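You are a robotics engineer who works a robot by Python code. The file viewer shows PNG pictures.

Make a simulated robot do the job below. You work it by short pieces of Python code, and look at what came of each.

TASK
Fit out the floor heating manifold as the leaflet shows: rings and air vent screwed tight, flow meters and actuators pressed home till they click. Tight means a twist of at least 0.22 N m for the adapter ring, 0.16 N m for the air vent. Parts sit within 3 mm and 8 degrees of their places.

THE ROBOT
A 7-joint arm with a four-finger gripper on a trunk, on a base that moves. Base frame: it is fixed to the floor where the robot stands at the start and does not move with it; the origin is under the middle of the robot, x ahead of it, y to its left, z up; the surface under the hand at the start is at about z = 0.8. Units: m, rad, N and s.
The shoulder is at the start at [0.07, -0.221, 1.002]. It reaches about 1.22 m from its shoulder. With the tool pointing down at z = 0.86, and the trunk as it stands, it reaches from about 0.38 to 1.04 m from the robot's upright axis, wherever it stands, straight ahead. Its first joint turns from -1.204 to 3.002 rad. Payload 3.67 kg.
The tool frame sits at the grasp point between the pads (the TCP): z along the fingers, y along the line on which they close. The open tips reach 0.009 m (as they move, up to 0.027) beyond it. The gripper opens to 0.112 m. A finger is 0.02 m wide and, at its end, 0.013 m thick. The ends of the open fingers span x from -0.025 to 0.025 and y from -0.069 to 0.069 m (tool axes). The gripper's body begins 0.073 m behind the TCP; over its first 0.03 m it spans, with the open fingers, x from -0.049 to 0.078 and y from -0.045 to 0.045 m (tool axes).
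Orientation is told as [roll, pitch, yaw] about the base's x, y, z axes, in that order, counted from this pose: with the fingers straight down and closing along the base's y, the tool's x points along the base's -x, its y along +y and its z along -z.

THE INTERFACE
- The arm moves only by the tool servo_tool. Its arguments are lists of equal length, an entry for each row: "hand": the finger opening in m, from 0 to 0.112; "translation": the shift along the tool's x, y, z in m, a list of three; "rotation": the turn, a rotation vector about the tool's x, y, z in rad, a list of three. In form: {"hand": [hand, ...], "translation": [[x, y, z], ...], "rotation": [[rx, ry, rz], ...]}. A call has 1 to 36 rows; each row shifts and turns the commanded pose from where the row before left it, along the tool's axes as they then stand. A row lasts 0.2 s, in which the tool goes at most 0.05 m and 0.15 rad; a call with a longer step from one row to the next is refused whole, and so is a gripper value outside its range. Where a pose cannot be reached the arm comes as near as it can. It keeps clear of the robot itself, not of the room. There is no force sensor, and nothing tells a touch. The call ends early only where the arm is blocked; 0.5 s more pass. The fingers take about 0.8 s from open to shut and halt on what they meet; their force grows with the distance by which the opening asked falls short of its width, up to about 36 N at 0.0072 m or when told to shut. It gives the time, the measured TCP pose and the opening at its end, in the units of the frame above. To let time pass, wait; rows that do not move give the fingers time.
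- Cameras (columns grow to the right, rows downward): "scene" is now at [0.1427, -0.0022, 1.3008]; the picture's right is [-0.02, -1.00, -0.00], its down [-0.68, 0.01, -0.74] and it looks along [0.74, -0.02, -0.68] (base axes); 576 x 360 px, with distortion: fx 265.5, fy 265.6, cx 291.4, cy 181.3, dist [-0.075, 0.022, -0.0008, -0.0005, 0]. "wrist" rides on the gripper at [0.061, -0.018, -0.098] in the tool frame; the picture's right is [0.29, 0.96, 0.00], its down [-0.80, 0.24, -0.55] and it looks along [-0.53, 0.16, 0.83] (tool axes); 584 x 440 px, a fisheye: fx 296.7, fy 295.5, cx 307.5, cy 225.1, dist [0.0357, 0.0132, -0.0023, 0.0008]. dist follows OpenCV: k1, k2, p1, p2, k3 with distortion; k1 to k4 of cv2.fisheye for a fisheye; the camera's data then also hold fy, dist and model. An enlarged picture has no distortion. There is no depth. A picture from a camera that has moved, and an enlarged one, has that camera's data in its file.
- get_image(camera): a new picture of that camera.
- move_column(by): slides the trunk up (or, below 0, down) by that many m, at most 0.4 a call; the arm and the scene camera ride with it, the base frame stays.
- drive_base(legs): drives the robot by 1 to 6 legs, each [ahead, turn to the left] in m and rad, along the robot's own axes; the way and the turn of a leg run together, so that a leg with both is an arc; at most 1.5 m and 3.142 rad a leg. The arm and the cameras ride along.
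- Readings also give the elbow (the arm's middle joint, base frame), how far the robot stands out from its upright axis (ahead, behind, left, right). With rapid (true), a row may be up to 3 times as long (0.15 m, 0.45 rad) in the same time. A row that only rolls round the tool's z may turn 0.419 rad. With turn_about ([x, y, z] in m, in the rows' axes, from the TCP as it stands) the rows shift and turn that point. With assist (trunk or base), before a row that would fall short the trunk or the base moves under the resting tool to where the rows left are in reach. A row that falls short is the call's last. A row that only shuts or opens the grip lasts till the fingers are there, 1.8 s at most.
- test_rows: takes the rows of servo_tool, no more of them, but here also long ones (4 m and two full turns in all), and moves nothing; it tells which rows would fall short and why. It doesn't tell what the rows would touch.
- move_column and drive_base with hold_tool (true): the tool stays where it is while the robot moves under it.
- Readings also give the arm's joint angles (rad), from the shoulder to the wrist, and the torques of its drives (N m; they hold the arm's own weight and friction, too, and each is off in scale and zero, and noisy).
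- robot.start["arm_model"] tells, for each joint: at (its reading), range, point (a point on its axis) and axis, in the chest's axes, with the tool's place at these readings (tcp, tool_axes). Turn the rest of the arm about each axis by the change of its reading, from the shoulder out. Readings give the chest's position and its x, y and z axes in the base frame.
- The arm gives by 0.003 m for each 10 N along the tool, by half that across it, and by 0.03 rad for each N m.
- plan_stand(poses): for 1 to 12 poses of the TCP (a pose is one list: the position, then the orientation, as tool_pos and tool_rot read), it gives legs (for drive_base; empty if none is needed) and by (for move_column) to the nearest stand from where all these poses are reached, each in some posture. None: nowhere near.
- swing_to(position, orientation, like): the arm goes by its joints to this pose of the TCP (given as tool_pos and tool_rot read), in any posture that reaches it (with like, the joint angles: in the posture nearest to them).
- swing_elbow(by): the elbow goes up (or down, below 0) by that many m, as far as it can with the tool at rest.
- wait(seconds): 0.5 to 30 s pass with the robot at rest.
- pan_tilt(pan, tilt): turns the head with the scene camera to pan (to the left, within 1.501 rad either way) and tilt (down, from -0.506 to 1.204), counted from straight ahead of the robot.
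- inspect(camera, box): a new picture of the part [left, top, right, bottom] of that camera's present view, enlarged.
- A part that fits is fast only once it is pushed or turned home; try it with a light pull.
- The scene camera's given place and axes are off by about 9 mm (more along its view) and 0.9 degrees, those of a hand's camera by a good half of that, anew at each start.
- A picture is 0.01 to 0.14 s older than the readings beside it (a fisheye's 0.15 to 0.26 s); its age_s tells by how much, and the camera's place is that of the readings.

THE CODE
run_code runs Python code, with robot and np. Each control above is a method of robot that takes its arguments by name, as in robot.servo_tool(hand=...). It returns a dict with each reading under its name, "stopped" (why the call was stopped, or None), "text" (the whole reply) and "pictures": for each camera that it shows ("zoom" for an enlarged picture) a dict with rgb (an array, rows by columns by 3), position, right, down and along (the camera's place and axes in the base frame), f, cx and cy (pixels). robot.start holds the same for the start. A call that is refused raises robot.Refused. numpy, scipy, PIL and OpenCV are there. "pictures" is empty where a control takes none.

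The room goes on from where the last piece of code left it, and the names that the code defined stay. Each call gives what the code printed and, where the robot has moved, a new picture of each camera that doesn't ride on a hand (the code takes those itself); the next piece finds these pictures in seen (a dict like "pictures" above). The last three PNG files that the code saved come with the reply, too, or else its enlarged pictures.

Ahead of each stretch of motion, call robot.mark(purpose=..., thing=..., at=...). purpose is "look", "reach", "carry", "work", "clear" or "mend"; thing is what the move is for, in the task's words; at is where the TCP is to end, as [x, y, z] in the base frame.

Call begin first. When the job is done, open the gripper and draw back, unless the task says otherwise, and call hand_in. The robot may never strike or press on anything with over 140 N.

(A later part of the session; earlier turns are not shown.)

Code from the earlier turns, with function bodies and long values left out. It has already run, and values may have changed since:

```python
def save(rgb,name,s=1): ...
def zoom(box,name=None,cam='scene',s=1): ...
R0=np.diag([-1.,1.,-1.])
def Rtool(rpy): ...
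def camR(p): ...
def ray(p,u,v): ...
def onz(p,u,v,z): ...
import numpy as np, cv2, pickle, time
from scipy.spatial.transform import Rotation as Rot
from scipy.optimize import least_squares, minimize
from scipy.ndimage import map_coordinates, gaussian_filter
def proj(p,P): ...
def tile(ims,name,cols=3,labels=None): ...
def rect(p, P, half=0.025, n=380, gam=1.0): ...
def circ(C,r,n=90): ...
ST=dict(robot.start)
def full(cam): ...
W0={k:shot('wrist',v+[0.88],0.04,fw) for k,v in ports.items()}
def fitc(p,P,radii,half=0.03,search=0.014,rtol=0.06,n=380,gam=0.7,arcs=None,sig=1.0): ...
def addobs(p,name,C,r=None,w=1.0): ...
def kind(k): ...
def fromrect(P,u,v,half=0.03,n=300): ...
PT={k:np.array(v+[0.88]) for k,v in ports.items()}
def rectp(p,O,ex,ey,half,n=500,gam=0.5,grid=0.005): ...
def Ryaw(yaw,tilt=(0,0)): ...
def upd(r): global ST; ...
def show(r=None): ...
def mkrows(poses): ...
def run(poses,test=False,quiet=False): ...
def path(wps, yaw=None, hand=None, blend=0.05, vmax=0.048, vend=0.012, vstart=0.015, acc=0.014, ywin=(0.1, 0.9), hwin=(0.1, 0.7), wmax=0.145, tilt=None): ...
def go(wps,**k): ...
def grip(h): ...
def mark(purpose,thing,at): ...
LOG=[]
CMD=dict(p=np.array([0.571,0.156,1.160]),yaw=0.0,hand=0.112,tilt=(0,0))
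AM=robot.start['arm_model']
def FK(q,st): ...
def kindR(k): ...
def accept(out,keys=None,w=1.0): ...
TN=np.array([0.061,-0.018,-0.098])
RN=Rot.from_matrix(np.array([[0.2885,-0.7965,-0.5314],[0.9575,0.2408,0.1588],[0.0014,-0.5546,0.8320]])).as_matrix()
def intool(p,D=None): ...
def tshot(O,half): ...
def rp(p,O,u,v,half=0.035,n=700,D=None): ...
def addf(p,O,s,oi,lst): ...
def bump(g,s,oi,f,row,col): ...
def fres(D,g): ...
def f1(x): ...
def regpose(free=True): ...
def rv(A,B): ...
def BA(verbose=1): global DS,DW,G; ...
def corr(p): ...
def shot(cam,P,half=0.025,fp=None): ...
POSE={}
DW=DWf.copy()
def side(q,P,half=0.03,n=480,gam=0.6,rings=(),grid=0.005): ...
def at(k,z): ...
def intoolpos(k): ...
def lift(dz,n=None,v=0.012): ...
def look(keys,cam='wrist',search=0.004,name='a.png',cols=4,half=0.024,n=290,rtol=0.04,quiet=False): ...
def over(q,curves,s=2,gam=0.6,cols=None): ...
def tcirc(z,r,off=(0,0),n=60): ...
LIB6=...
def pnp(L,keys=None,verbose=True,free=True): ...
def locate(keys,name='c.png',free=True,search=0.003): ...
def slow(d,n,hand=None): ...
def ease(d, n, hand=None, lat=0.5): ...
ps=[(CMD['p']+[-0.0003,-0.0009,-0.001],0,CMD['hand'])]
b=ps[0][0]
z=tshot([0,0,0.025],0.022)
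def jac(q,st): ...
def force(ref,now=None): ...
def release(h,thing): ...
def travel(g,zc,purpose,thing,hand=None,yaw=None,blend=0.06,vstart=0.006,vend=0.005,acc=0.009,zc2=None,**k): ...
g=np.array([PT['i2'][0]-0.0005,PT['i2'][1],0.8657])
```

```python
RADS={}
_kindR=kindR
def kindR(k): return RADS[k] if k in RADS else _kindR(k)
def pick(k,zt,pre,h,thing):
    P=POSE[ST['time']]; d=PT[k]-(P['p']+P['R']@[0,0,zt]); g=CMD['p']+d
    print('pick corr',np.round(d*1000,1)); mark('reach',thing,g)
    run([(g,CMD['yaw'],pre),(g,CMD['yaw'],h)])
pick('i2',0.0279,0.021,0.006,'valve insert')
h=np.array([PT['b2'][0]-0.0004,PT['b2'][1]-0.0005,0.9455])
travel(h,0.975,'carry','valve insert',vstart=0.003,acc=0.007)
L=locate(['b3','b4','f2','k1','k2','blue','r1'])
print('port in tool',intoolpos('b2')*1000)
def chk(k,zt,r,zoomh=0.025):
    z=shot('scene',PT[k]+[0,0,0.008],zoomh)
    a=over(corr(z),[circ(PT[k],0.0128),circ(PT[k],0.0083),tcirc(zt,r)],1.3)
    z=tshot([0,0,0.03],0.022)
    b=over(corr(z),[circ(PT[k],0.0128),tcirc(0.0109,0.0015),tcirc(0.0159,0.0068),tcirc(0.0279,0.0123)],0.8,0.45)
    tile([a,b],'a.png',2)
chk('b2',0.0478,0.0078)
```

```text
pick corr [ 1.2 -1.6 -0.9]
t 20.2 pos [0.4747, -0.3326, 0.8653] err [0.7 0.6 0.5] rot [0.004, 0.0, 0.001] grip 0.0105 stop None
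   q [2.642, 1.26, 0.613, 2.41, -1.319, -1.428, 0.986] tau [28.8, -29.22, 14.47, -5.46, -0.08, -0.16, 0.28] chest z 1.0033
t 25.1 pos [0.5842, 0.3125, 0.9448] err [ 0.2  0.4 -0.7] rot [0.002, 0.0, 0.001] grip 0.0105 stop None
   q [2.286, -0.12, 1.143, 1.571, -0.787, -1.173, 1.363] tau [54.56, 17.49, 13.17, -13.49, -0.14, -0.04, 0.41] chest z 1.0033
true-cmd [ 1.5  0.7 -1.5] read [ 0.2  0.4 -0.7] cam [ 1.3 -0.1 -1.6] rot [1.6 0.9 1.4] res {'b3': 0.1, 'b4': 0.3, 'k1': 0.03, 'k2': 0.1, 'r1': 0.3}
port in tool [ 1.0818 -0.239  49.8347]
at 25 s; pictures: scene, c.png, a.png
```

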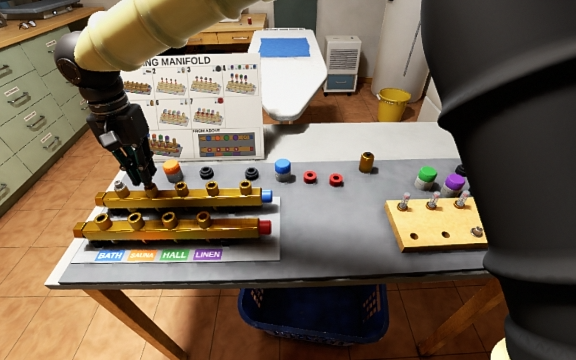

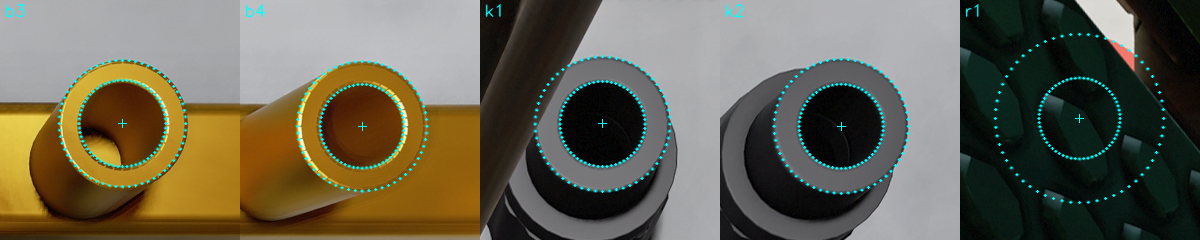

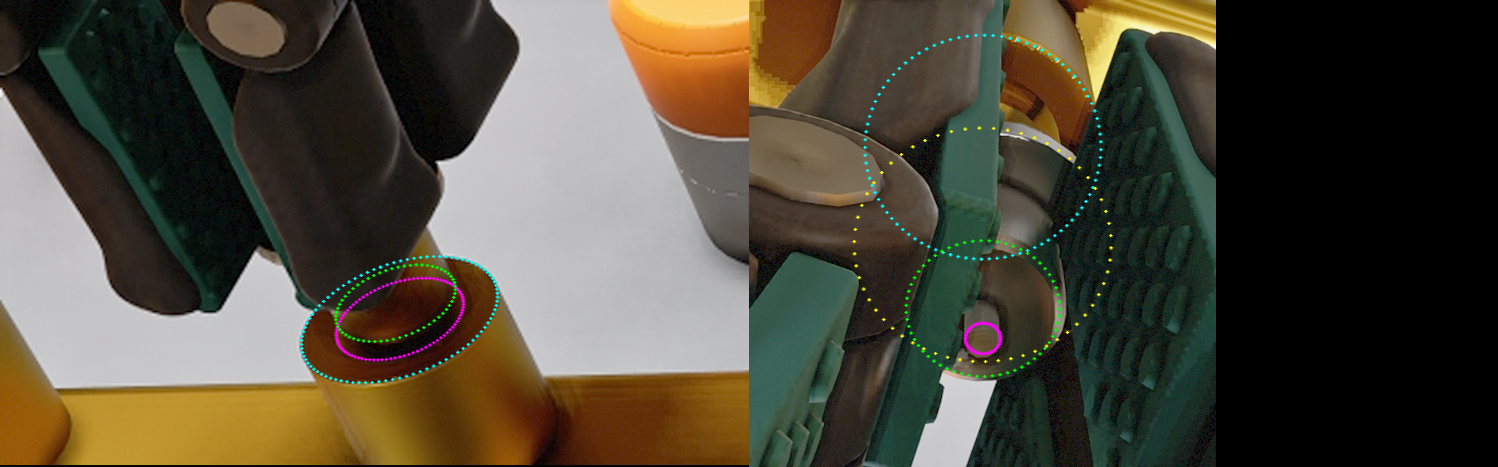

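```python
def seat(k,zt,extra,thing,off=(0,0),steps=(0.15,0.37,0.62,0.83,0.95,1.0),purpose='carry',first=0.0005):
    P=POSE[ST['time']]; d=PT[k]-(P['p']+P['R']@[off[0],off[1],zt]); b=CMD['p']+[d[0],d[1],0]; D=-d[2]+extra
    print('seat corr',np.round(d*1000,1)); mark(purpose,thing,b-[0,0,D]); ref=ST
    run([(b-[0,0,first],CMD['yaw'],CMD['hand'])]+[(b-[0,0,first+(D-first)*s],CMD['yaw'],CMD['hand']) for s in steps]); print('force',force(ref)); return ref
seat('b2',0.0304,0.001,'valve insert')
L=locate(['b3','b4','k1','k2'],free=False); print('port in tool',intoolpos('b2')*1000)
chk('b2',0.0304,0.0123)
```

```text
seat corr [ -1.1  -0.2 -19.4]
t 26.8 pos [0.585, 0.311, 0.9249] err [ 2.1 -0.9 -0.2] rot [0.002, 0.0, 0.001] grip 0.0105 stop None
   q [2.271, -0.126, 1.129, 1.587, -0.805, -1.145, 1.375] tau [54.49, 16.73, 12.71, -13.04, -0.04, -0.03, 0.38] chest z 1.0034
force [ 0.4 -0.1  1. ]
true-cmd [1.5 0.5 0.3] read [ 2.1 -0.9 -0.2] cam [-0.6 -0.1 -1.2] rot [2.6 1.4 1. ] res {'b3': 0.21, 'b4': 0.11, 'k1': 0.05, 'k2': 0.1}
port in tool [-0.0591  0.103  31.1478]
at 27 s; pictures: scene, c.png, a.png
```

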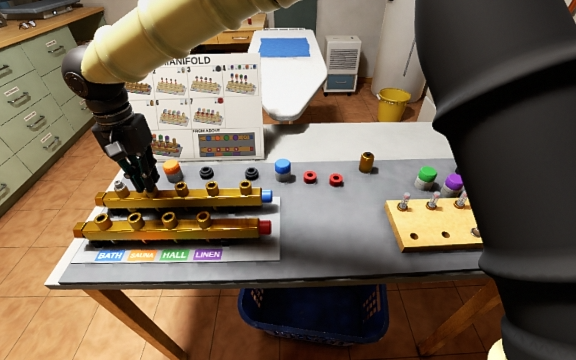

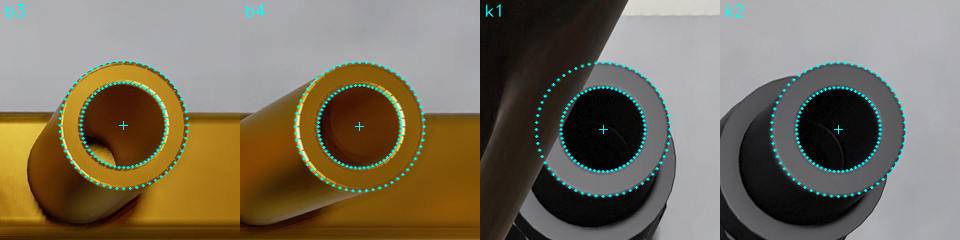

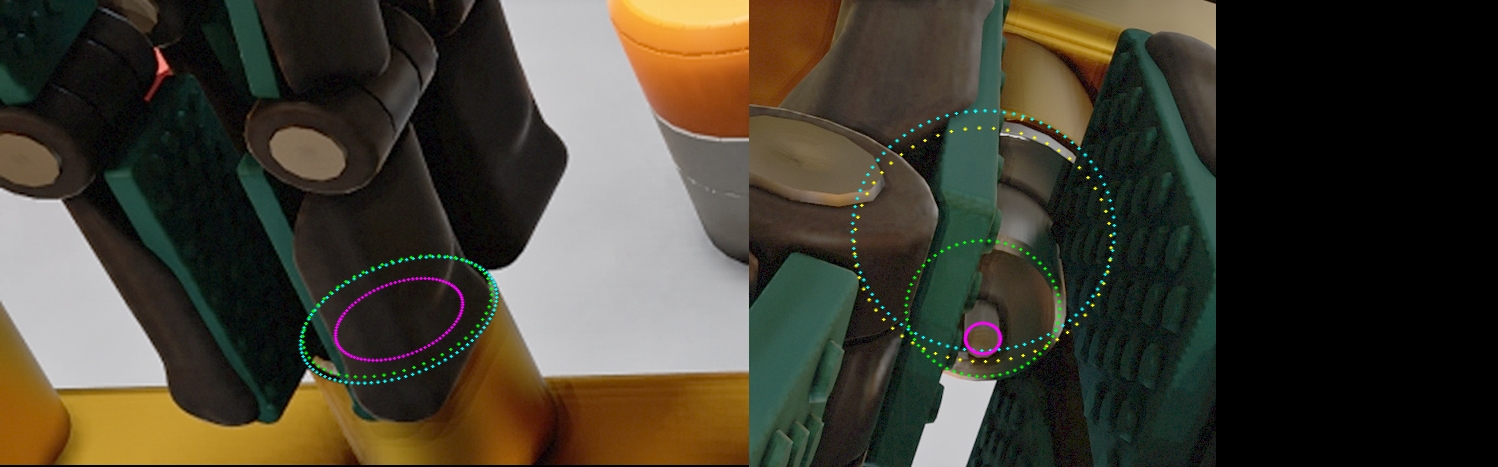

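```python
ref=ST; mark('work','valve insert',CMD['p']-[0,0,0.0028]); run(slow([0,0,-0.0028],2)); print(force(ref))
L=locate(['b3','b4','k1','k2'],free=False); print('port in tool',intoolpos('b2')*1000)
assert force(ref)[2]>1.5
release(0.032,'valve insert')
g=np.array([PT['i3'][0],PT['i3'][1]-0.0005,0.8660])
travel(g,0.985,'reach','valve insert',zc2=0.95)
L=locate(['i3','i4','r4','green','k4'])
print(intoolpos('i3')*1000)
```

```text
t 27.4 pos [0.5834, 0.3118, 0.9233] err [ 0.5 -0.1  1. ] rot [0.004, -0.002, 0.001] grip 0.0105 stop None
   q [2.271, -0.126, 1.127, 1.588, -0.805, -1.141, 1.375] tau [48.86, 15.73, 8.22, -10.76, -0.31, -0.41, 0.25] chest z 1.0035
[-1.5  2.   9.1]
true-cmd [1.4 0.5 2.2] read [ 0.5 -0.1  1. ] cam [ 0.8 -0.4  2.3] rot [3.8 0.9 0.9] res {'b3': 0.14, 'b4': 0.11, 'k1': 0.06, 'k2': 0.17}
port in tool [-0.1528  0.1051 30.274 ]
t 33.5 pos [0.4738, -0.4025, 0.8653] err [ 0.1 -0.3 -0.7] rot [0.004, -0.002, 0.001] grip 0.0317 stop None
   q [2.632, 1.48, 0.682, 2.36, -1.393, -1.632, 0.845] tau [24.99, -33.63, 15.92, -4.25, 0.08, -0.07, 0.28] chest z 1.0029
true-cmd [-1.3 -0.5 -1.2] read [ 0.1 -0.3 -0.7] cam [-1.1 -1.3 -1.2] rot [ 5.5 -0.5  1.3] res {'i3': 0.4, 'i4': 0.09, 'r4': 0.15, 'green': 2.53, 'k4': 1.92}
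[-1.3281  0.8396 26.9572]
at 34 s; pictures: scene, c.png
```

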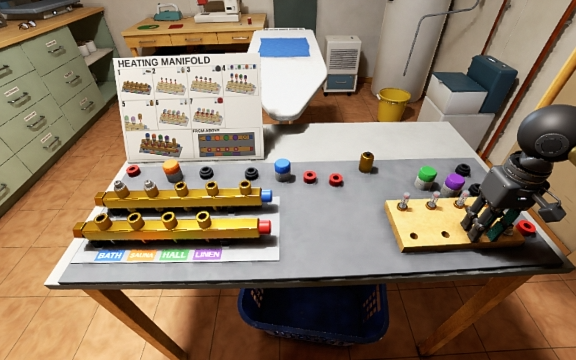

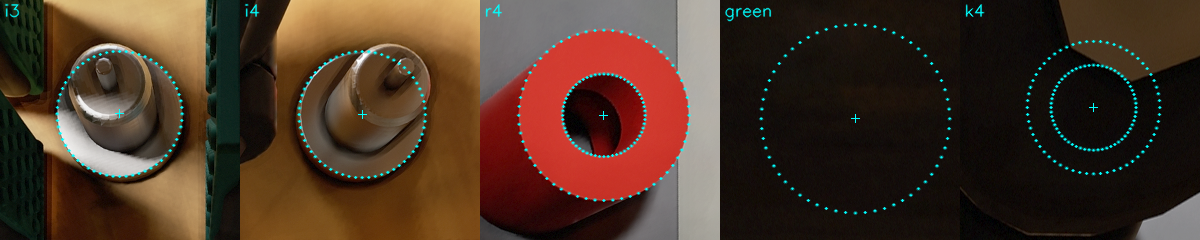

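```python
pick('i3',0.0279,0.021,0.006,'valve insert')
h=np.array([PT['b3'][0]-0.001,PT['b3'][1]-0.0005,0.9475])
travel(h,0.975,'carry','valve insert',vstart=0.003,acc=0.007)
PT['ib1']=PT['b1']+[0,0,0.0025]; PT['ib2']=PT['b2']+[0,0,0.0025]
L=locate(['b4','b5','k2','blue','orange','r2','ib2','ib1'])
print('port in tool',intoolpos('b3')*1000)
chk('b3',0.0478,0.0078)
```

```text
pick corr [1.3 0.8 0.9]
t 34.5 pos [0.4748, -0.4005, 0.8656] err [-0.2  0.8 -1.3] rot [-0.001, 0.001, 0.0] grip 0.0104 stop None
   q [2.602, 1.471, 0.712, 2.36, -1.391, -1.632, 0.852] tau [25.17, -32.74, 15.14, -3.76, 0.24, -0.04, 0.29] chest z 1.0013
t 39.5 pos [0.5843, 0.2415, 0.9476] err [ 1.  -0.6  0.1] rot [0.001, 0.001, 0.0] grip 0.0104 stop None
   q [2.276, 0.021, 1.164, 1.709, -0.866, -1.187, 1.393] tau [54.84, 12.88, 14.1, -12.64, -0.07, -0.02, 0.31] chest z 1.001
true-cmd [0.3 1.4 1.2] read [ 1.  -0.6  0.1] cam [-0.3 -0.7 -0.3] rot [-0.3  0.1  0.6] res {'b4': 0.18, 'b5': 0.22, 'k2': 0.12, 'blue': 0.24, 'orange': 3.29, 'ib2': 0.2, 'ib1': 0.42}
port in tool [-0.7475 -0.8371 54.491 ]
at 40 s; pictures: scene, c.png, a.png
```

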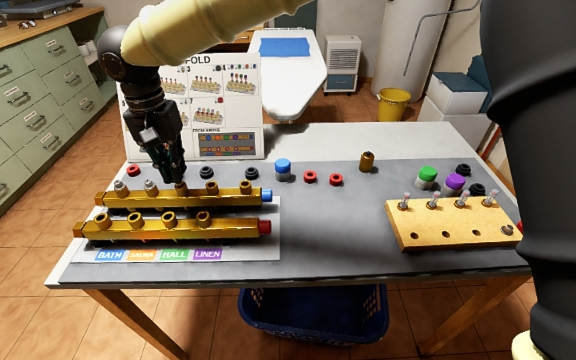

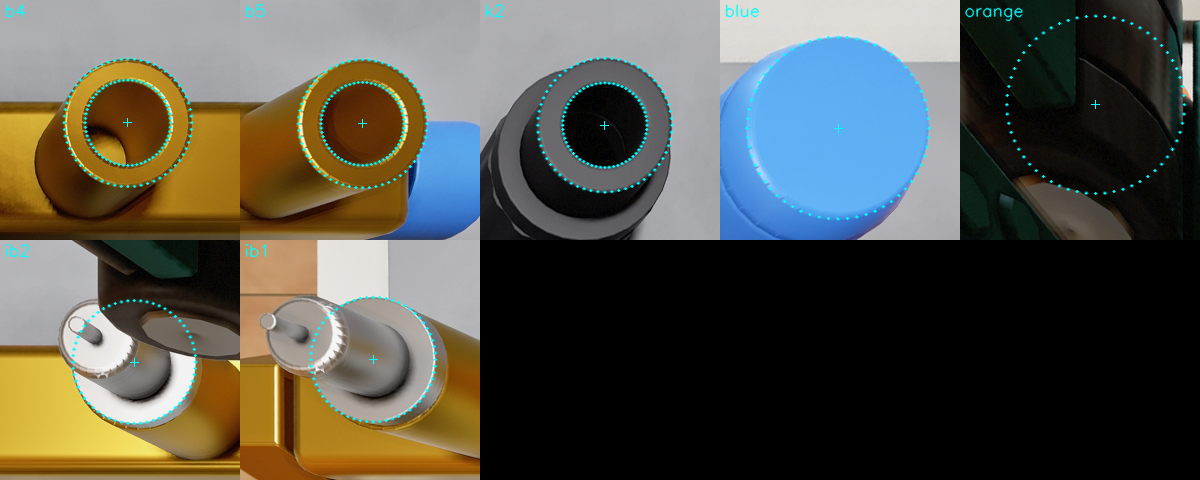

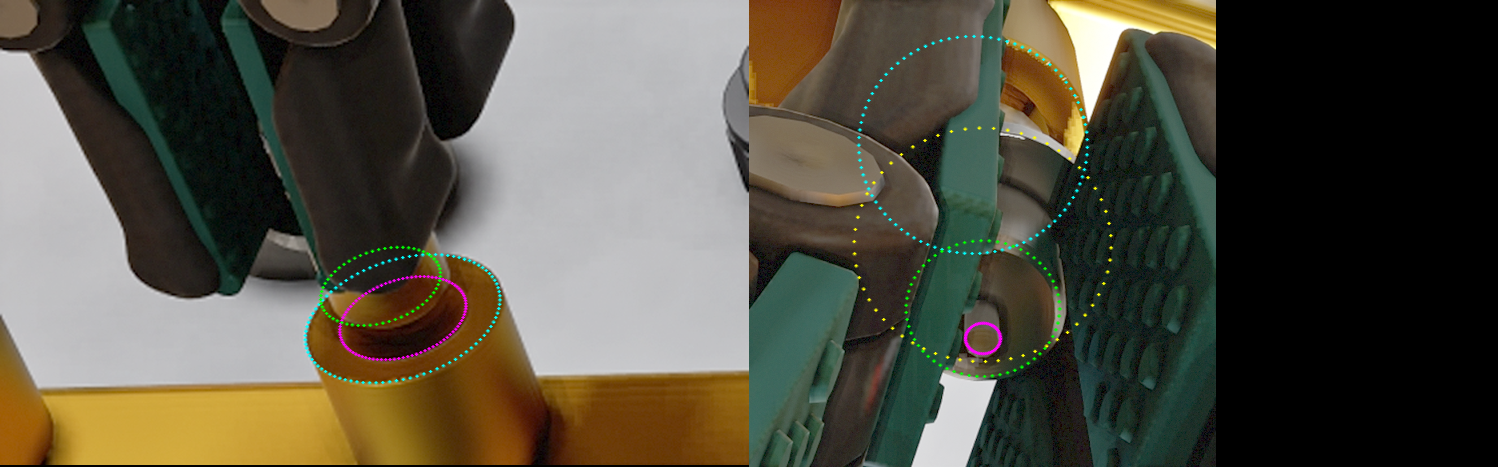

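```python
ref=seat('b3',0.0304,0.0012,'valve insert',off=(0,-0.0003),first=0.002)
L=locate(['b4','b5','k2','blue'],free=False); print('port in tool',intoolpos('b3')*1000)
chk('b3',0.0304,0.0123)
```

```text
seat corr [  0.7  -0.5 -24.1]
t 41.1 pos [0.585, 0.2411, 0.923] err [ 0.9 -0.5  0.8] rot [0.001, 0.002, 0.0] grip 0.0104 stop None
   q [2.251, 0.014, 1.147, 1.721, -0.89, -1.157, 1.405] tau [50.77, 11.33, 9.51, -12.21, -1.49, 0.25, 0.35] chest z 1.003
force [-6.3 -0.3  9.9]
true-cmd [1.  0.9 2. ] read [ 0.9 -0.5  0.8] cam [0.  0.1 1.5] rot [ 0.5  1.1 -0.8] res {'b4': 0.07, 'b5': 0.09, 'k2': 0.15, 'blue': 0.3}
port in tool [ 0.7557  0.0803 30.0322]
at 41 s; pictures: scene, c.png, a.png
```

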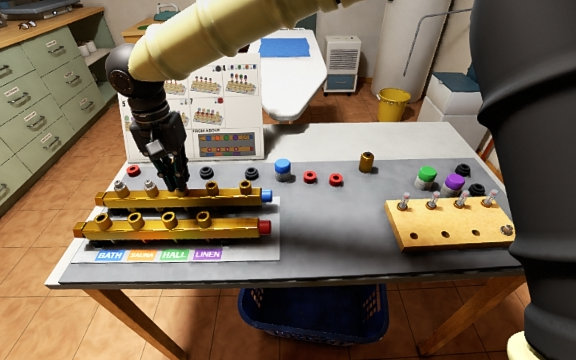

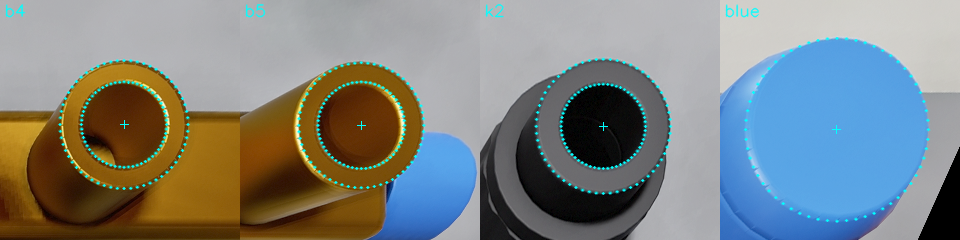

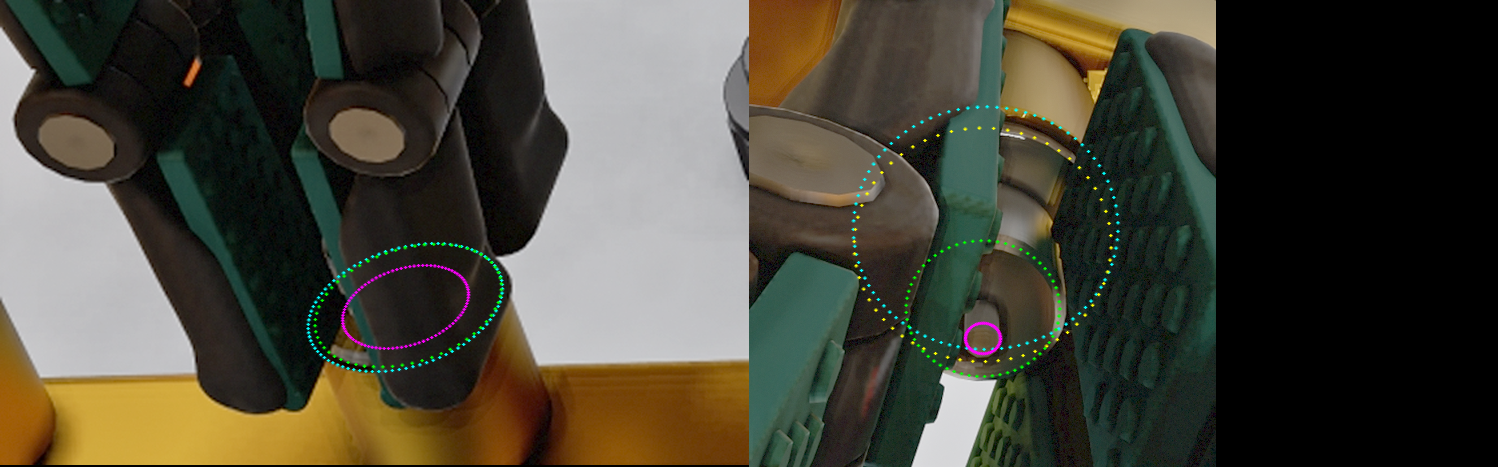

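```python
release(0.032,'valve insert')
g=np.array([PT['i4'][0]+0.0005,PT['i4'][1],0.8665])
travel(g,0.985,'reach','valve insert',zc2=0.95)
PT['m3']=PT['m1']+[0.0008,-0.14,0]; PT['m4']=PT['m1']+[0.0012,-0.21,0]; PT['m2']=PT['m1']+[0.0004,-0.07,0]
L=locate(['i4','r4','purple'])
print(intoolpos('i4')*1000)
save(full('wrist')['rgb'],'w.png',1.5)
```

```text
t 46.6 pos [0.4755, -0.4741, 0.8668] err [ 0.9 -2.5  0.3] rot [0.0, 0.0, 0.001] grip 0.0316 stop None
   q [2.651, 1.63, 0.724, 2.281, -1.454, -1.782, 0.688] tau [22.14, -36.21, 16.39, -2.11, -0.11, -0.08, 0.33] chest z 1.0019
true-cmd [ 2.3 -1.7  0.2] read [ 0.9 -2.5  0.3] cam [-0.1 -2.1 -0.3] rot [2.2 2.3 2.2] res {'i4': 1.45, 'r4': 0.06, 'purple': 2.02}
[ 2.7364  1.6846 28.9026]
at 47 s; pictures: scene, c.png, w.png
```

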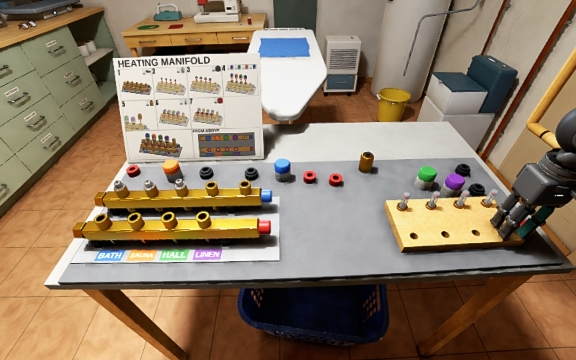

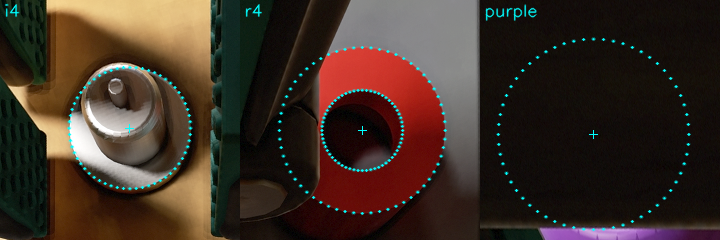

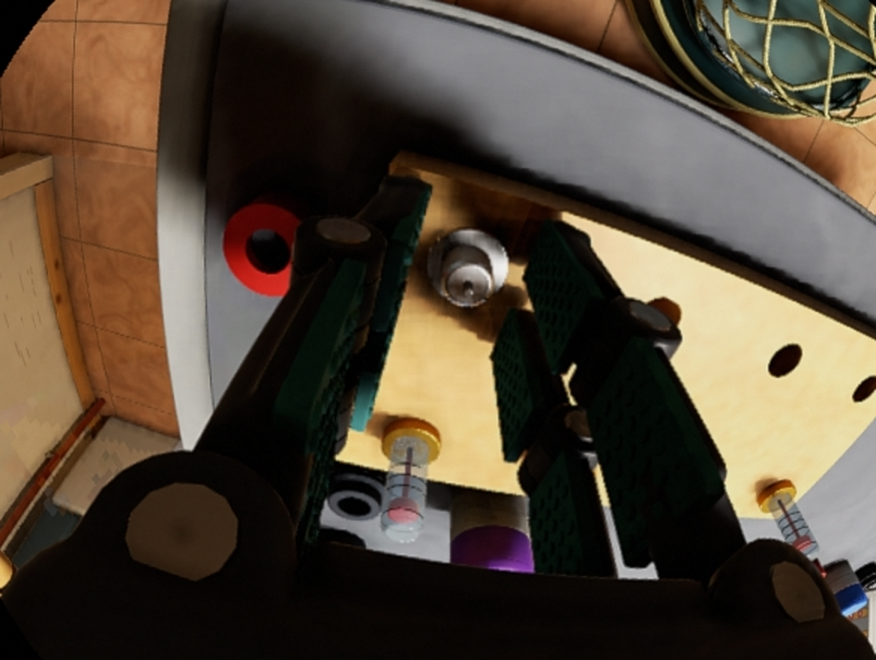

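```python
def refit(k,L):
    p,q,C,r=L[k]; X=(C-q['position'])@camR(q); q2=corr(p); d=camR(q2)@X; o=q2['position']
    N=o+d*(PT[k][2]-o[2])/d[2]; print(k,'moved by',np.round((N-PT[k])*1000,1)); PT[k]=N
pnp(L,['i4']); refit('i4',L); print(intoolpos('i4')*1000)
pick('i4',0.0279,0.021,0.006,'valve insert')
h=np.array([PT['b4'][0]-0.001,PT['b4'][1]-0.0005,0.9470])
travel(h,0.975,'carry','valve insert',vstart=0.003,acc=0.007)
PT['ib3']=PT['b3']+[0,0,0.0025]
L=locate(['b5','blue','r2','r3','k1','orange','ib2'])
print('port in tool',intoolpos('b4')*1000)
chk('b4',0.0478,0.0078)
```

```text
true-cmd [ 1.7 -0.4  0.5] read [ 0.9 -2.5  0.3] cam [-0.1 -2.1 -0.3] rot [2.2 2.3 2.2] res {'i4': 0.1}
i4 moved by [-0.1 -0.1  0. ]
[ 2.2195  0.3297 29.2197]
pick corr [-2.2  0.3 -1.3]
t 47.3 pos [0.4738, -0.4723, 0.8643] err [ 1.4 -1.  -0.9] rot [0.0, -0.002, 0.001] grip 0.0102 stop None
   q [2.649, 1.635, 0.724, 2.286, -1.459, -1.782, 0.689] tau [20.74, -36.53, 15.24, -1.56, 0.16, 0.07, 0.34] chest z 1.0019
t 52.2 pos [0.5841, 0.1718, 0.9453] err [ 0.7 -0.3 -1.7] rot [0.0, 0.0, 0.001] grip 0.0102 stop None
   q [2.271, 0.157, 1.157, 1.831, -0.923, -1.189, 1.395] tau [55.69, 7.56, 14.88, -12.2, -0.09, -0.15, 0.24] chest z 1.0014
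true-cmd [ 0.1  0.8 -0.6] read [ 0.7 -0.3 -1.7] cam [-0.7 -0.1 -2.1] rot [2.9 0.4 0.5] res {'b5': 0.13, 'blue': 0.19, 'r2': 0.1, 'k1': 3.85, 'orange': 0.93, 'ib2': 0.17}
port in tool [-0.9206 -0.4075 52.2217]
at 52 s; pictures: scene, c.png, a.png
```

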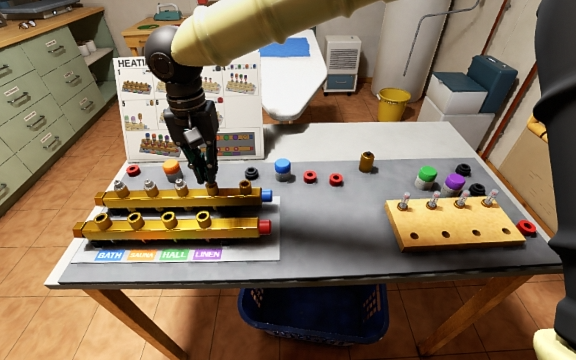

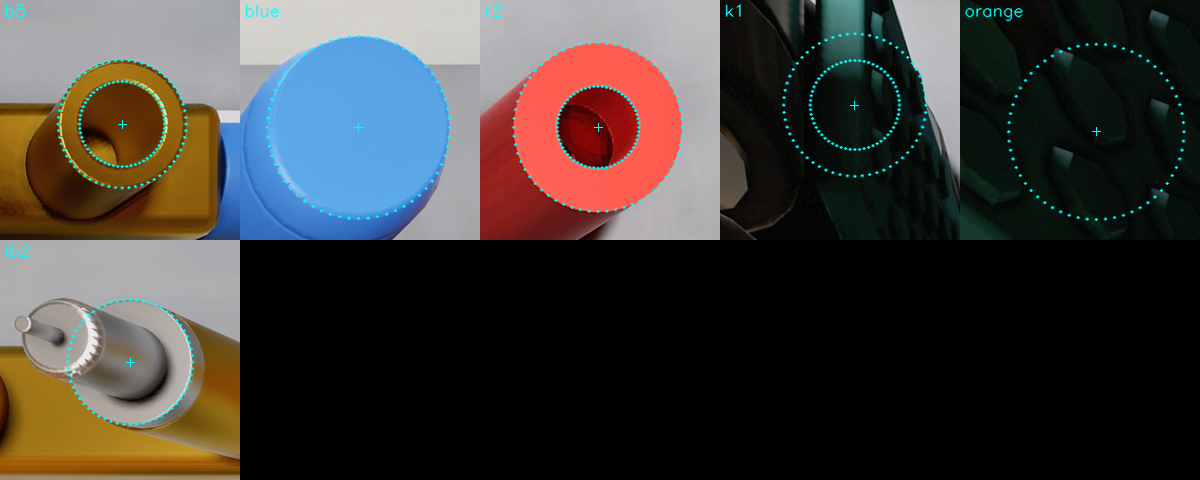

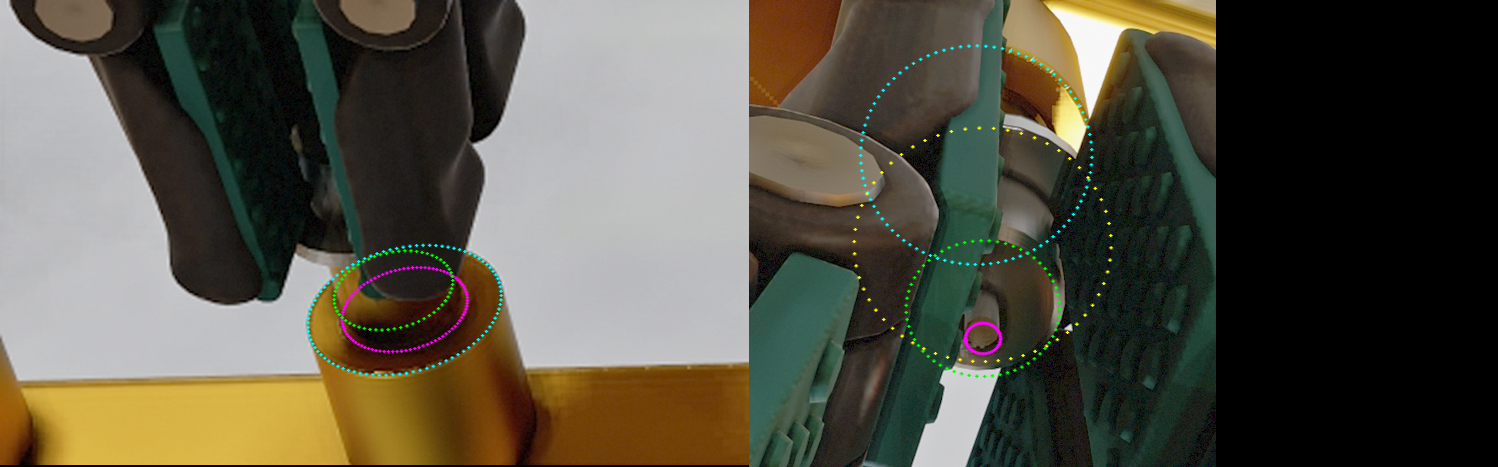

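```python
ref=seat('b4',0.0319,0.0015,'valve insert',off=(-0.0003,-0.0001),first=0.0005)
L=locate(['b5','blue','r2','ib2'],free=False); print('port in tool',intoolpos('b4')*1000)
chk('b4',0.0319,0.0123)
```

```text
seat corr [  0.6  -0.2 -20.3]
t 53.6 pos [0.5849, 0.1709, 0.9252] err [ 0.9 -0.9  0. ] rot [0.0, -0.002, 0.001] grip 0.0102 stop None
   q [2.255, 0.15, 1.141, 1.841, -0.944, -1.162, 1.405] tau [51.0, 4.78, 12.39, -10.61, 0.03, 0.28, 0.27] chest z 1.0014
force [-0.1 -2.1  8.3]
true-cmd [0.7 0.4 1.3] read [ 0.9 -0.9  0. ] cam [-0.8  1.5  1.3] rot [3.4 1.  0.7] res {'b5': 0.11, 'blue': 0.23, 'r2': 0.22, 'ib2': 0.13}
port in tool [ 0.3038  0.2752 32.3351]
at 54 s; pictures: scene, c.png, a.png
```

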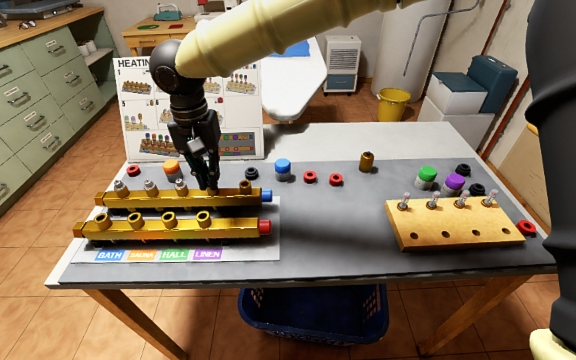

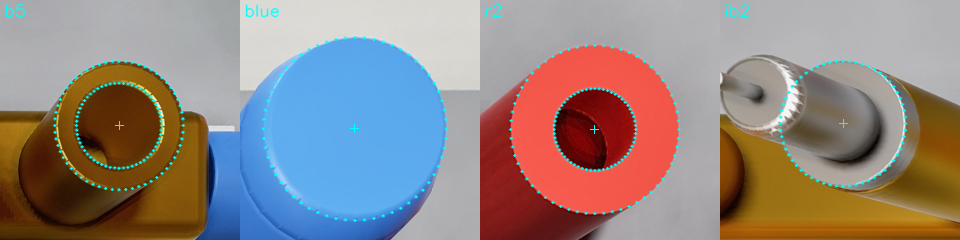

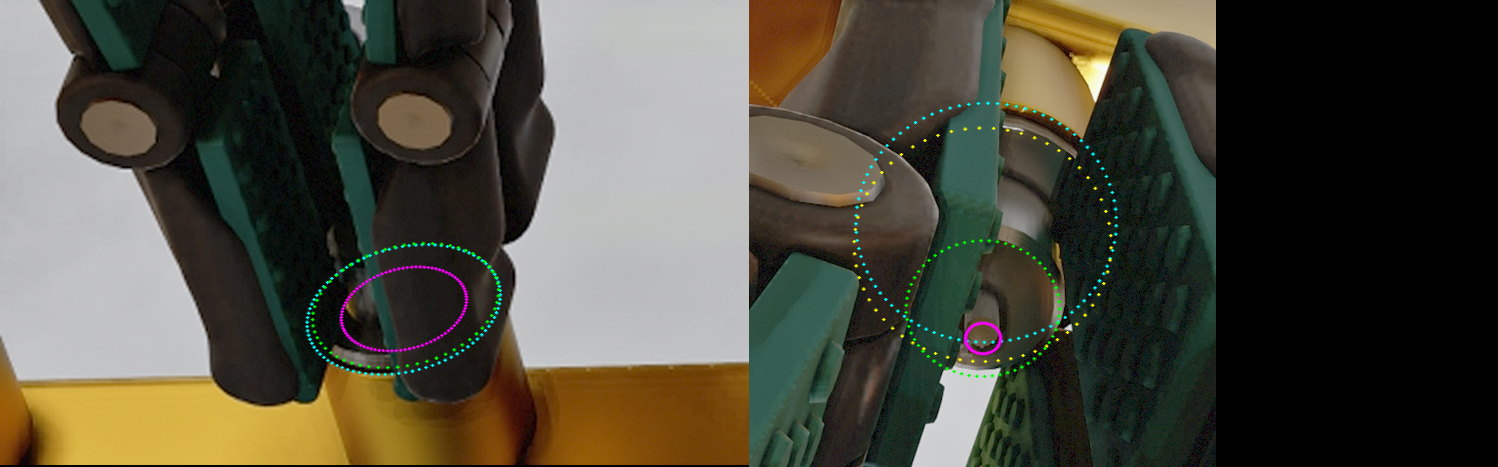

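```python
f0=corr(dict(robot.start['pictures']['scene'],cam='scene'))
print('leaflet foot',onz(f0,127,161,0.8135),onz(f0,264,160,0.8135))
w0=corr(dict(_:=W0['b1']))
print('table corners',onz(f0,47,285,0.812),onz(f0,574,269,0.812),onz(f0,446,123,0.812))
# top right corner of the leaflet: lies at the y of the foot's right corner
for (u,v),(u2,v2) in (((259,56),(264,160)),((112,58),(127,161))):
    y=onz(f0,u2,v2,0.8135)[1]; d=ray(f0,u,v); print('top',f0['position']+d*(y-f0['position'][1])/d[1])
def trial(seq):
    sv=dict(CMD); r=run(seq,test=True); CMD.update(sv); return r['text']
b=PT['b1']
print(trial([([0.584,0.172,0.96],0,0.05),([0.711,0.226,0.95],1.57,0.05),([0.711,0.226,0.843],1.57,0.05),([0.711,0.226,0.95],1.57,0.05),([b[0],b[1],0.96],3.14,0.05),([b[0],b[1],0.92],3.14,0.05),([b[0],b[1],0.92],1.0,0.05),([b[0],b[1],0.92],-1.5,0.05)]))
print(ST['text'])
```

```text
leaflet foot [0.7853 0.4883 0.8135] [0.7718 0.0707 0.8135]
table corners [0.3926 0.4843 0.812 ] [ 0.3905 -0.5795  0.812 ] [ 0.9677 -0.5748  0.812 ]
top [0.8934 0.0707 1.0698]
top [0.9288 0.4883 1.0692]
every row is in reach
time: 53.6
tool_pos: [0.5849, 0.1709, 0.9252]
tool_rot: [0.0, -0.002, 0.001]
grip_width: 0.0102
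joint angles: [2.255, 0.15, 1.141, 1.841, -0.944, -1.162, 1.405]
joint torques: [51.0, 4.78, 12.39, -10.61, 0.03, 0.28, 0.27]
elbow: [0.4828, -0.2665, 1.3161]
joints allow a turn about the tool's z of: [2.269, -4.538]
trunk travel left (down, up): [-0.45, 0.39]
robot x, y, heading: [-0.002, -0.0044, 0.001]
stands out: [0.636, 0.28, 0.3, 0.348]
chest position: [-0.0002, -0.0002, 1.0014]
chest axes: [[1.0, -0.0001, 0.0001], [0.0001, 1.0, 0.0004], [-0.0001, -0.0004, 1.0]]
head pan, tilt: [-0.023, 0.742]
at 54 s; pictures: scene
```

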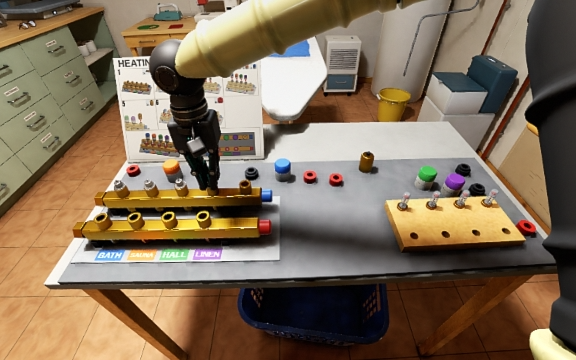

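```python
release(0.032,'valve insert')
g=np.array([PT['k1'][0],PT['k1'][1],0.8445])
travel(g,0.975,'reach','adapter ring',hand=0.054,yaw=np.pi/2,zc2=0.955,ywin=(0.08,0.75),hwin=(0.15,0.6),blend=0.05)
PT['ib4']=PT['b4']+[0,0,0.0025]
L=locate(['k1','orange','r1','ib1','ib2','ib3','ib4'])
print(intoolpos('k1')*1000)
save(full('wrist')['rgb'],'w.png',1.5)
```

```text
t 58.1 pos [0.7116, 0.2285, 0.8429] err [ 0.1  2.3 -1.6] rot [-0.003, 0.0, 1.572] grip 0.0531 stop None
   q [1.895, 0.068, 1.286, 1.489, -1.222, -1.349, -0.237] tau [67.38, 4.93, 17.99, -7.08, 0.04, -0.06, 0.35] chest z 1.0003
true-cmd [ 0.9  3.6 -1.7] read [ 0.1  2.3 -1.6] cam [ 0.1  2.2 -2.1] rot [-0.9 -2.7 -0.1] res {'k1': 0.05, 'orange': 0.68, 'r1': 1.74}
[3.5476 0.8951 8.6615]
at 58 s; pictures: scene, c.png, w.png
```

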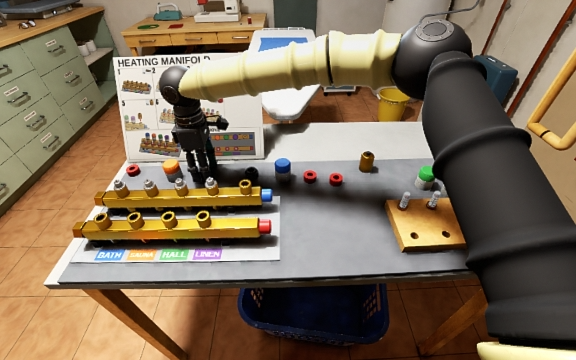

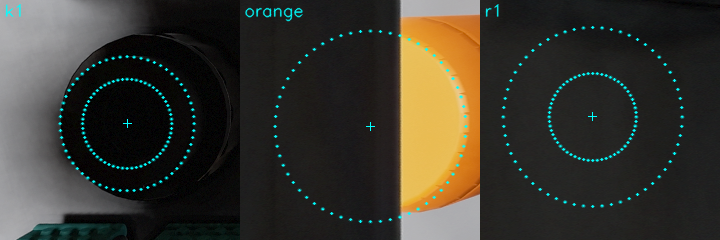

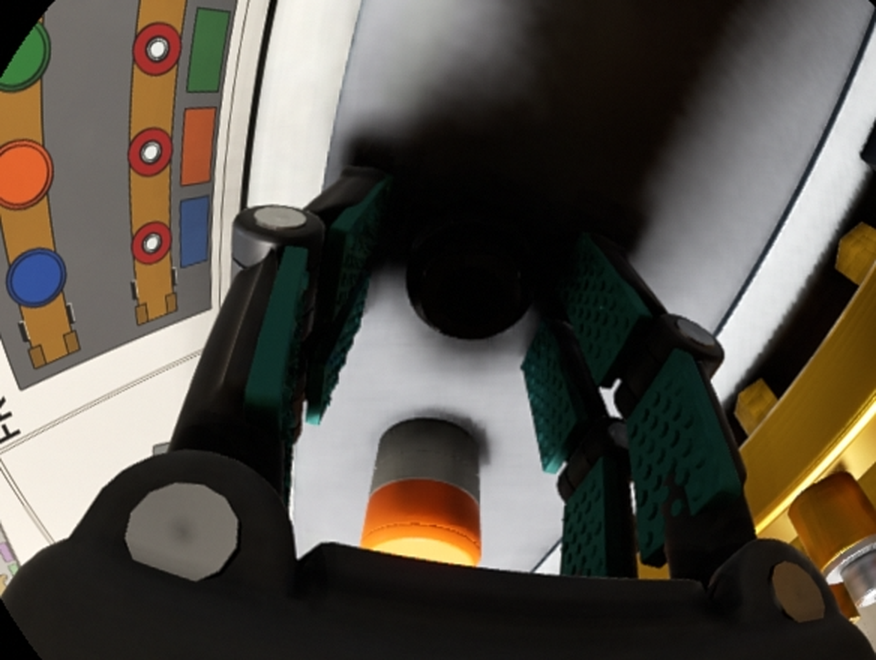

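```python
z=tshot([0.003,0,0.015],0.02)
a=np.mean([np.asarray(tshot([0.003,0,0.015],0.02)['rgb'],float) for i in range(4)],0); z['rgb']=a.astype(np.float32)
print(np.percentile(a,[1,10,50,90]))
def bright(p,top=None):
    q=dict(p); a=gaussian_filter(np.asarray(p['rgb'],float),(1,1,0)); top=top or np.percentile(a,60)*1.5; q['rgb']=np.clip(a/top*255,0,255).astype(np.uint8); return q
zb=bright(z)
save(over(corr(zb),[circ(PT['k1'],0.0134),circ(PT['k1'],0.0084),circ(PT['k1']-[0,0,0.007],0.018)],1.6,0.8),'a.png')
```

```text
[ 0.25  0.75  2.25 89.5 ]
at 58 s; pictures: a.png
```

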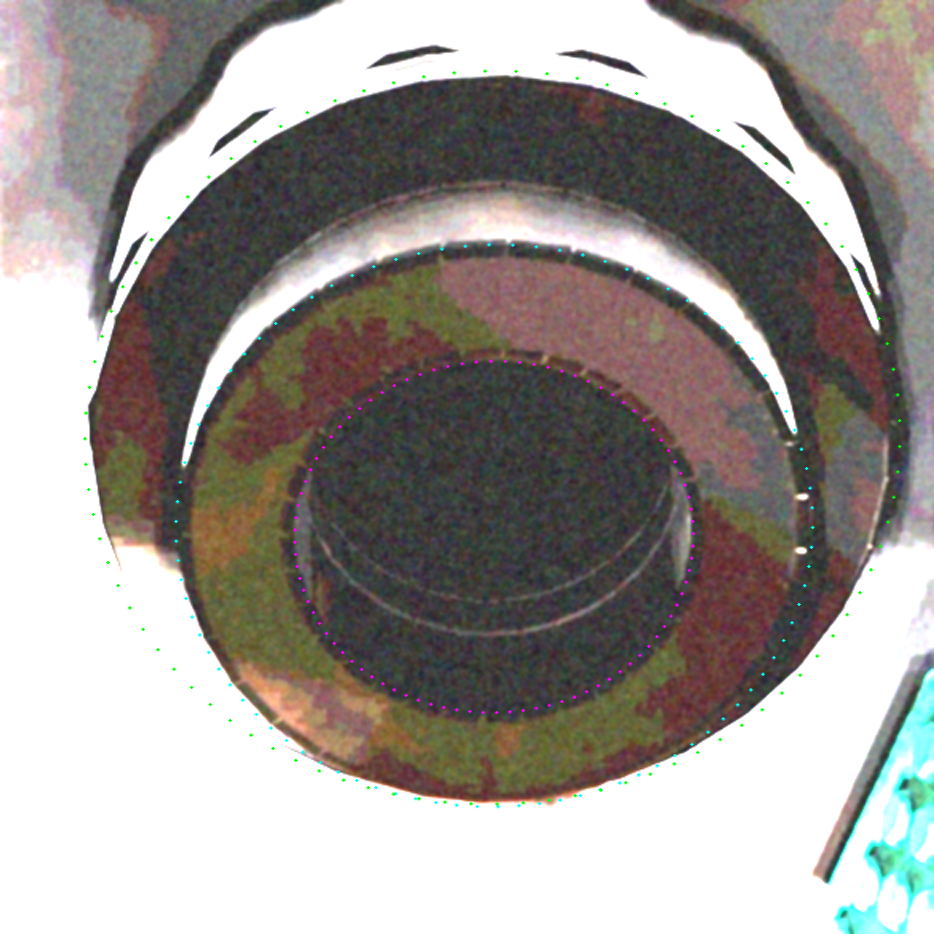

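```python
pick('k1',0.0085,0.043,0.031,'adapter ring')
regpose()
def inhand(radii,zt,gam=0.4,half=0.024,name='a.png',search=0.003,arcs=None,rtol=0.03):
    # top circle of the held part in tool axes (tool x, y at height zt)
    z=tshot([0,0,zt],half*1.3); q=intool(z)
    # turn into a z-up frame for the fitter
    q2=dict(q); q2['position']=R0@q['position']
    for a in('right','down','along'): q2[a]=R0@q[a]
    C,r,vis=fitc(q2,[0,0,-zt],radii,half=half,search=search,rtol=rtol,n=400,gam=gam,arcs=arcs)
    C=R0@C; s=np.mean(np.array(radii)/r); o=q['position']; C2=o+(C-o)*s
    print('in hand at',np.round(C*1000,2),'r',np.round(r*1000,2),'by size',np.round(C2*1000,2))
    if name: save(vis,name)
    return C,C2,vis
inhand([0.0134,0.0084],0.0085)
```

```text
pick corr [-0.9 -3.5 -0.2]
t 59.1 pos [0.7117, 0.2247, 0.8449] err [1.  2.1 0.6] rot [-0.003, 0.0, 1.572] grip 0.0352 stop None
   q [1.899, 0.075, 1.283, 1.497, -1.22, -1.347, -0.237] tau [67.53, 4.5, 18.38, -7.43, 0.08, -0.14, 0.27] chest z 1.0003
in hand at [ 0.31 -0.13  8.5 ] r [13.47  8.36] by size [ 0.3  -0.13  8.52]
at 59 s; pictures: scene, a.png
```

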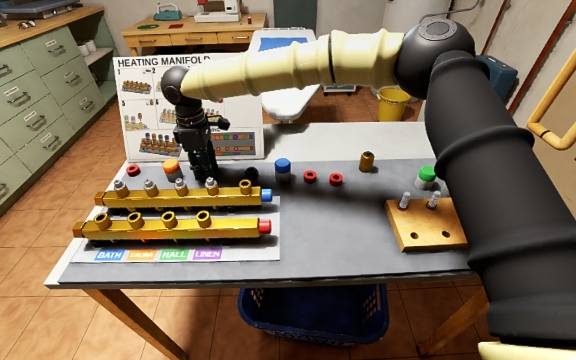

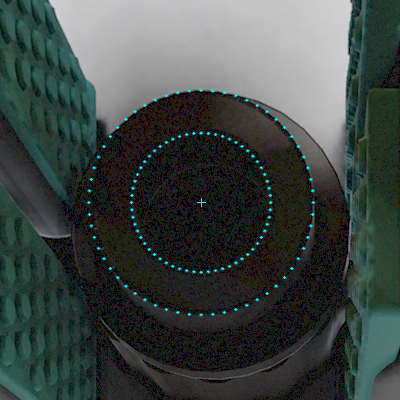

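```python
h=np.array([PT['b1'][0]-0.0005,PT['b1'][1]-0.001,0.9335])
travel(h,0.972,'carry','adapter ring',yaw=np.pi,vstart=0.004,acc=0.008,ywin=(0.1,0.85),blend=0.05)
L=locate(['f1','f2','f3','ib2','ib3'])
print('port in tool',intoolpos('b1')*1000)
C,C2,v=inhand([0.0134,0.0084],0.0085,name=None)
def chk2(k,zb,rb,zt,rt,off=(0,0),zh=0.03,gam=0.5):
    z=shot('scene',PT[k]+[0,0,0.008],zh)
    a=over(corr(z),[circ(PT[k],0.0128),circ(PT[k]-[0,0,0.02],0.0128),tcirc(zb,rb,off)],1.3,gam)
    z=tshot([0,0,0.025],0.03)
    b=over(corr(z),[circ(PT[k],0.0128),circ(PT[k]+[0,0,0.0195],0.0015),tcirc(zt,rt,off),circ(PT[k]-[0,0,0.02],0.0128)],0.8,0.4)
    tile([a,b],'a.png',2)
chk2('b1',0.0295,0.0183,0.0085,0.0134,C2[:2])
save(full('wrist')['rgb'],'w.png',1.5)
```

```text
t 63.2 pos [0.585, 0.3822, 0.9321] err [ 1.   0.6 -1.4] rot [-0.004, 0.002, -3.142] grip 0.0352 stop None
   q [1.888, -0.168, 1.541, 1.415, -1.25, -1.536, -1.567] tau [60.68, 9.46, 18.9, -6.22, 0.13, -0.11, 0.25] chest z 1.0002
true-cmd [ 0.7  1.7 -1.6] read [ 1.   0.6 -1.4] cam [-0.5  1.5 -0.2] rot [ 1.7 -0.5  1.3] res {'f1': 0.1, 'f2': 3.2, 'f3': 1.29, 'ib2': 0.25, 'ib3': 0.4}
port in tool [-0.235   0.7465 37.7401]
in hand at [-0.01 -0.19  8.5 ] r [13.24  8.6 ] by size [ 0.32 -0.29  7.91]
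at 63 s; pictures: scene, c.png, a.png, w.png
```

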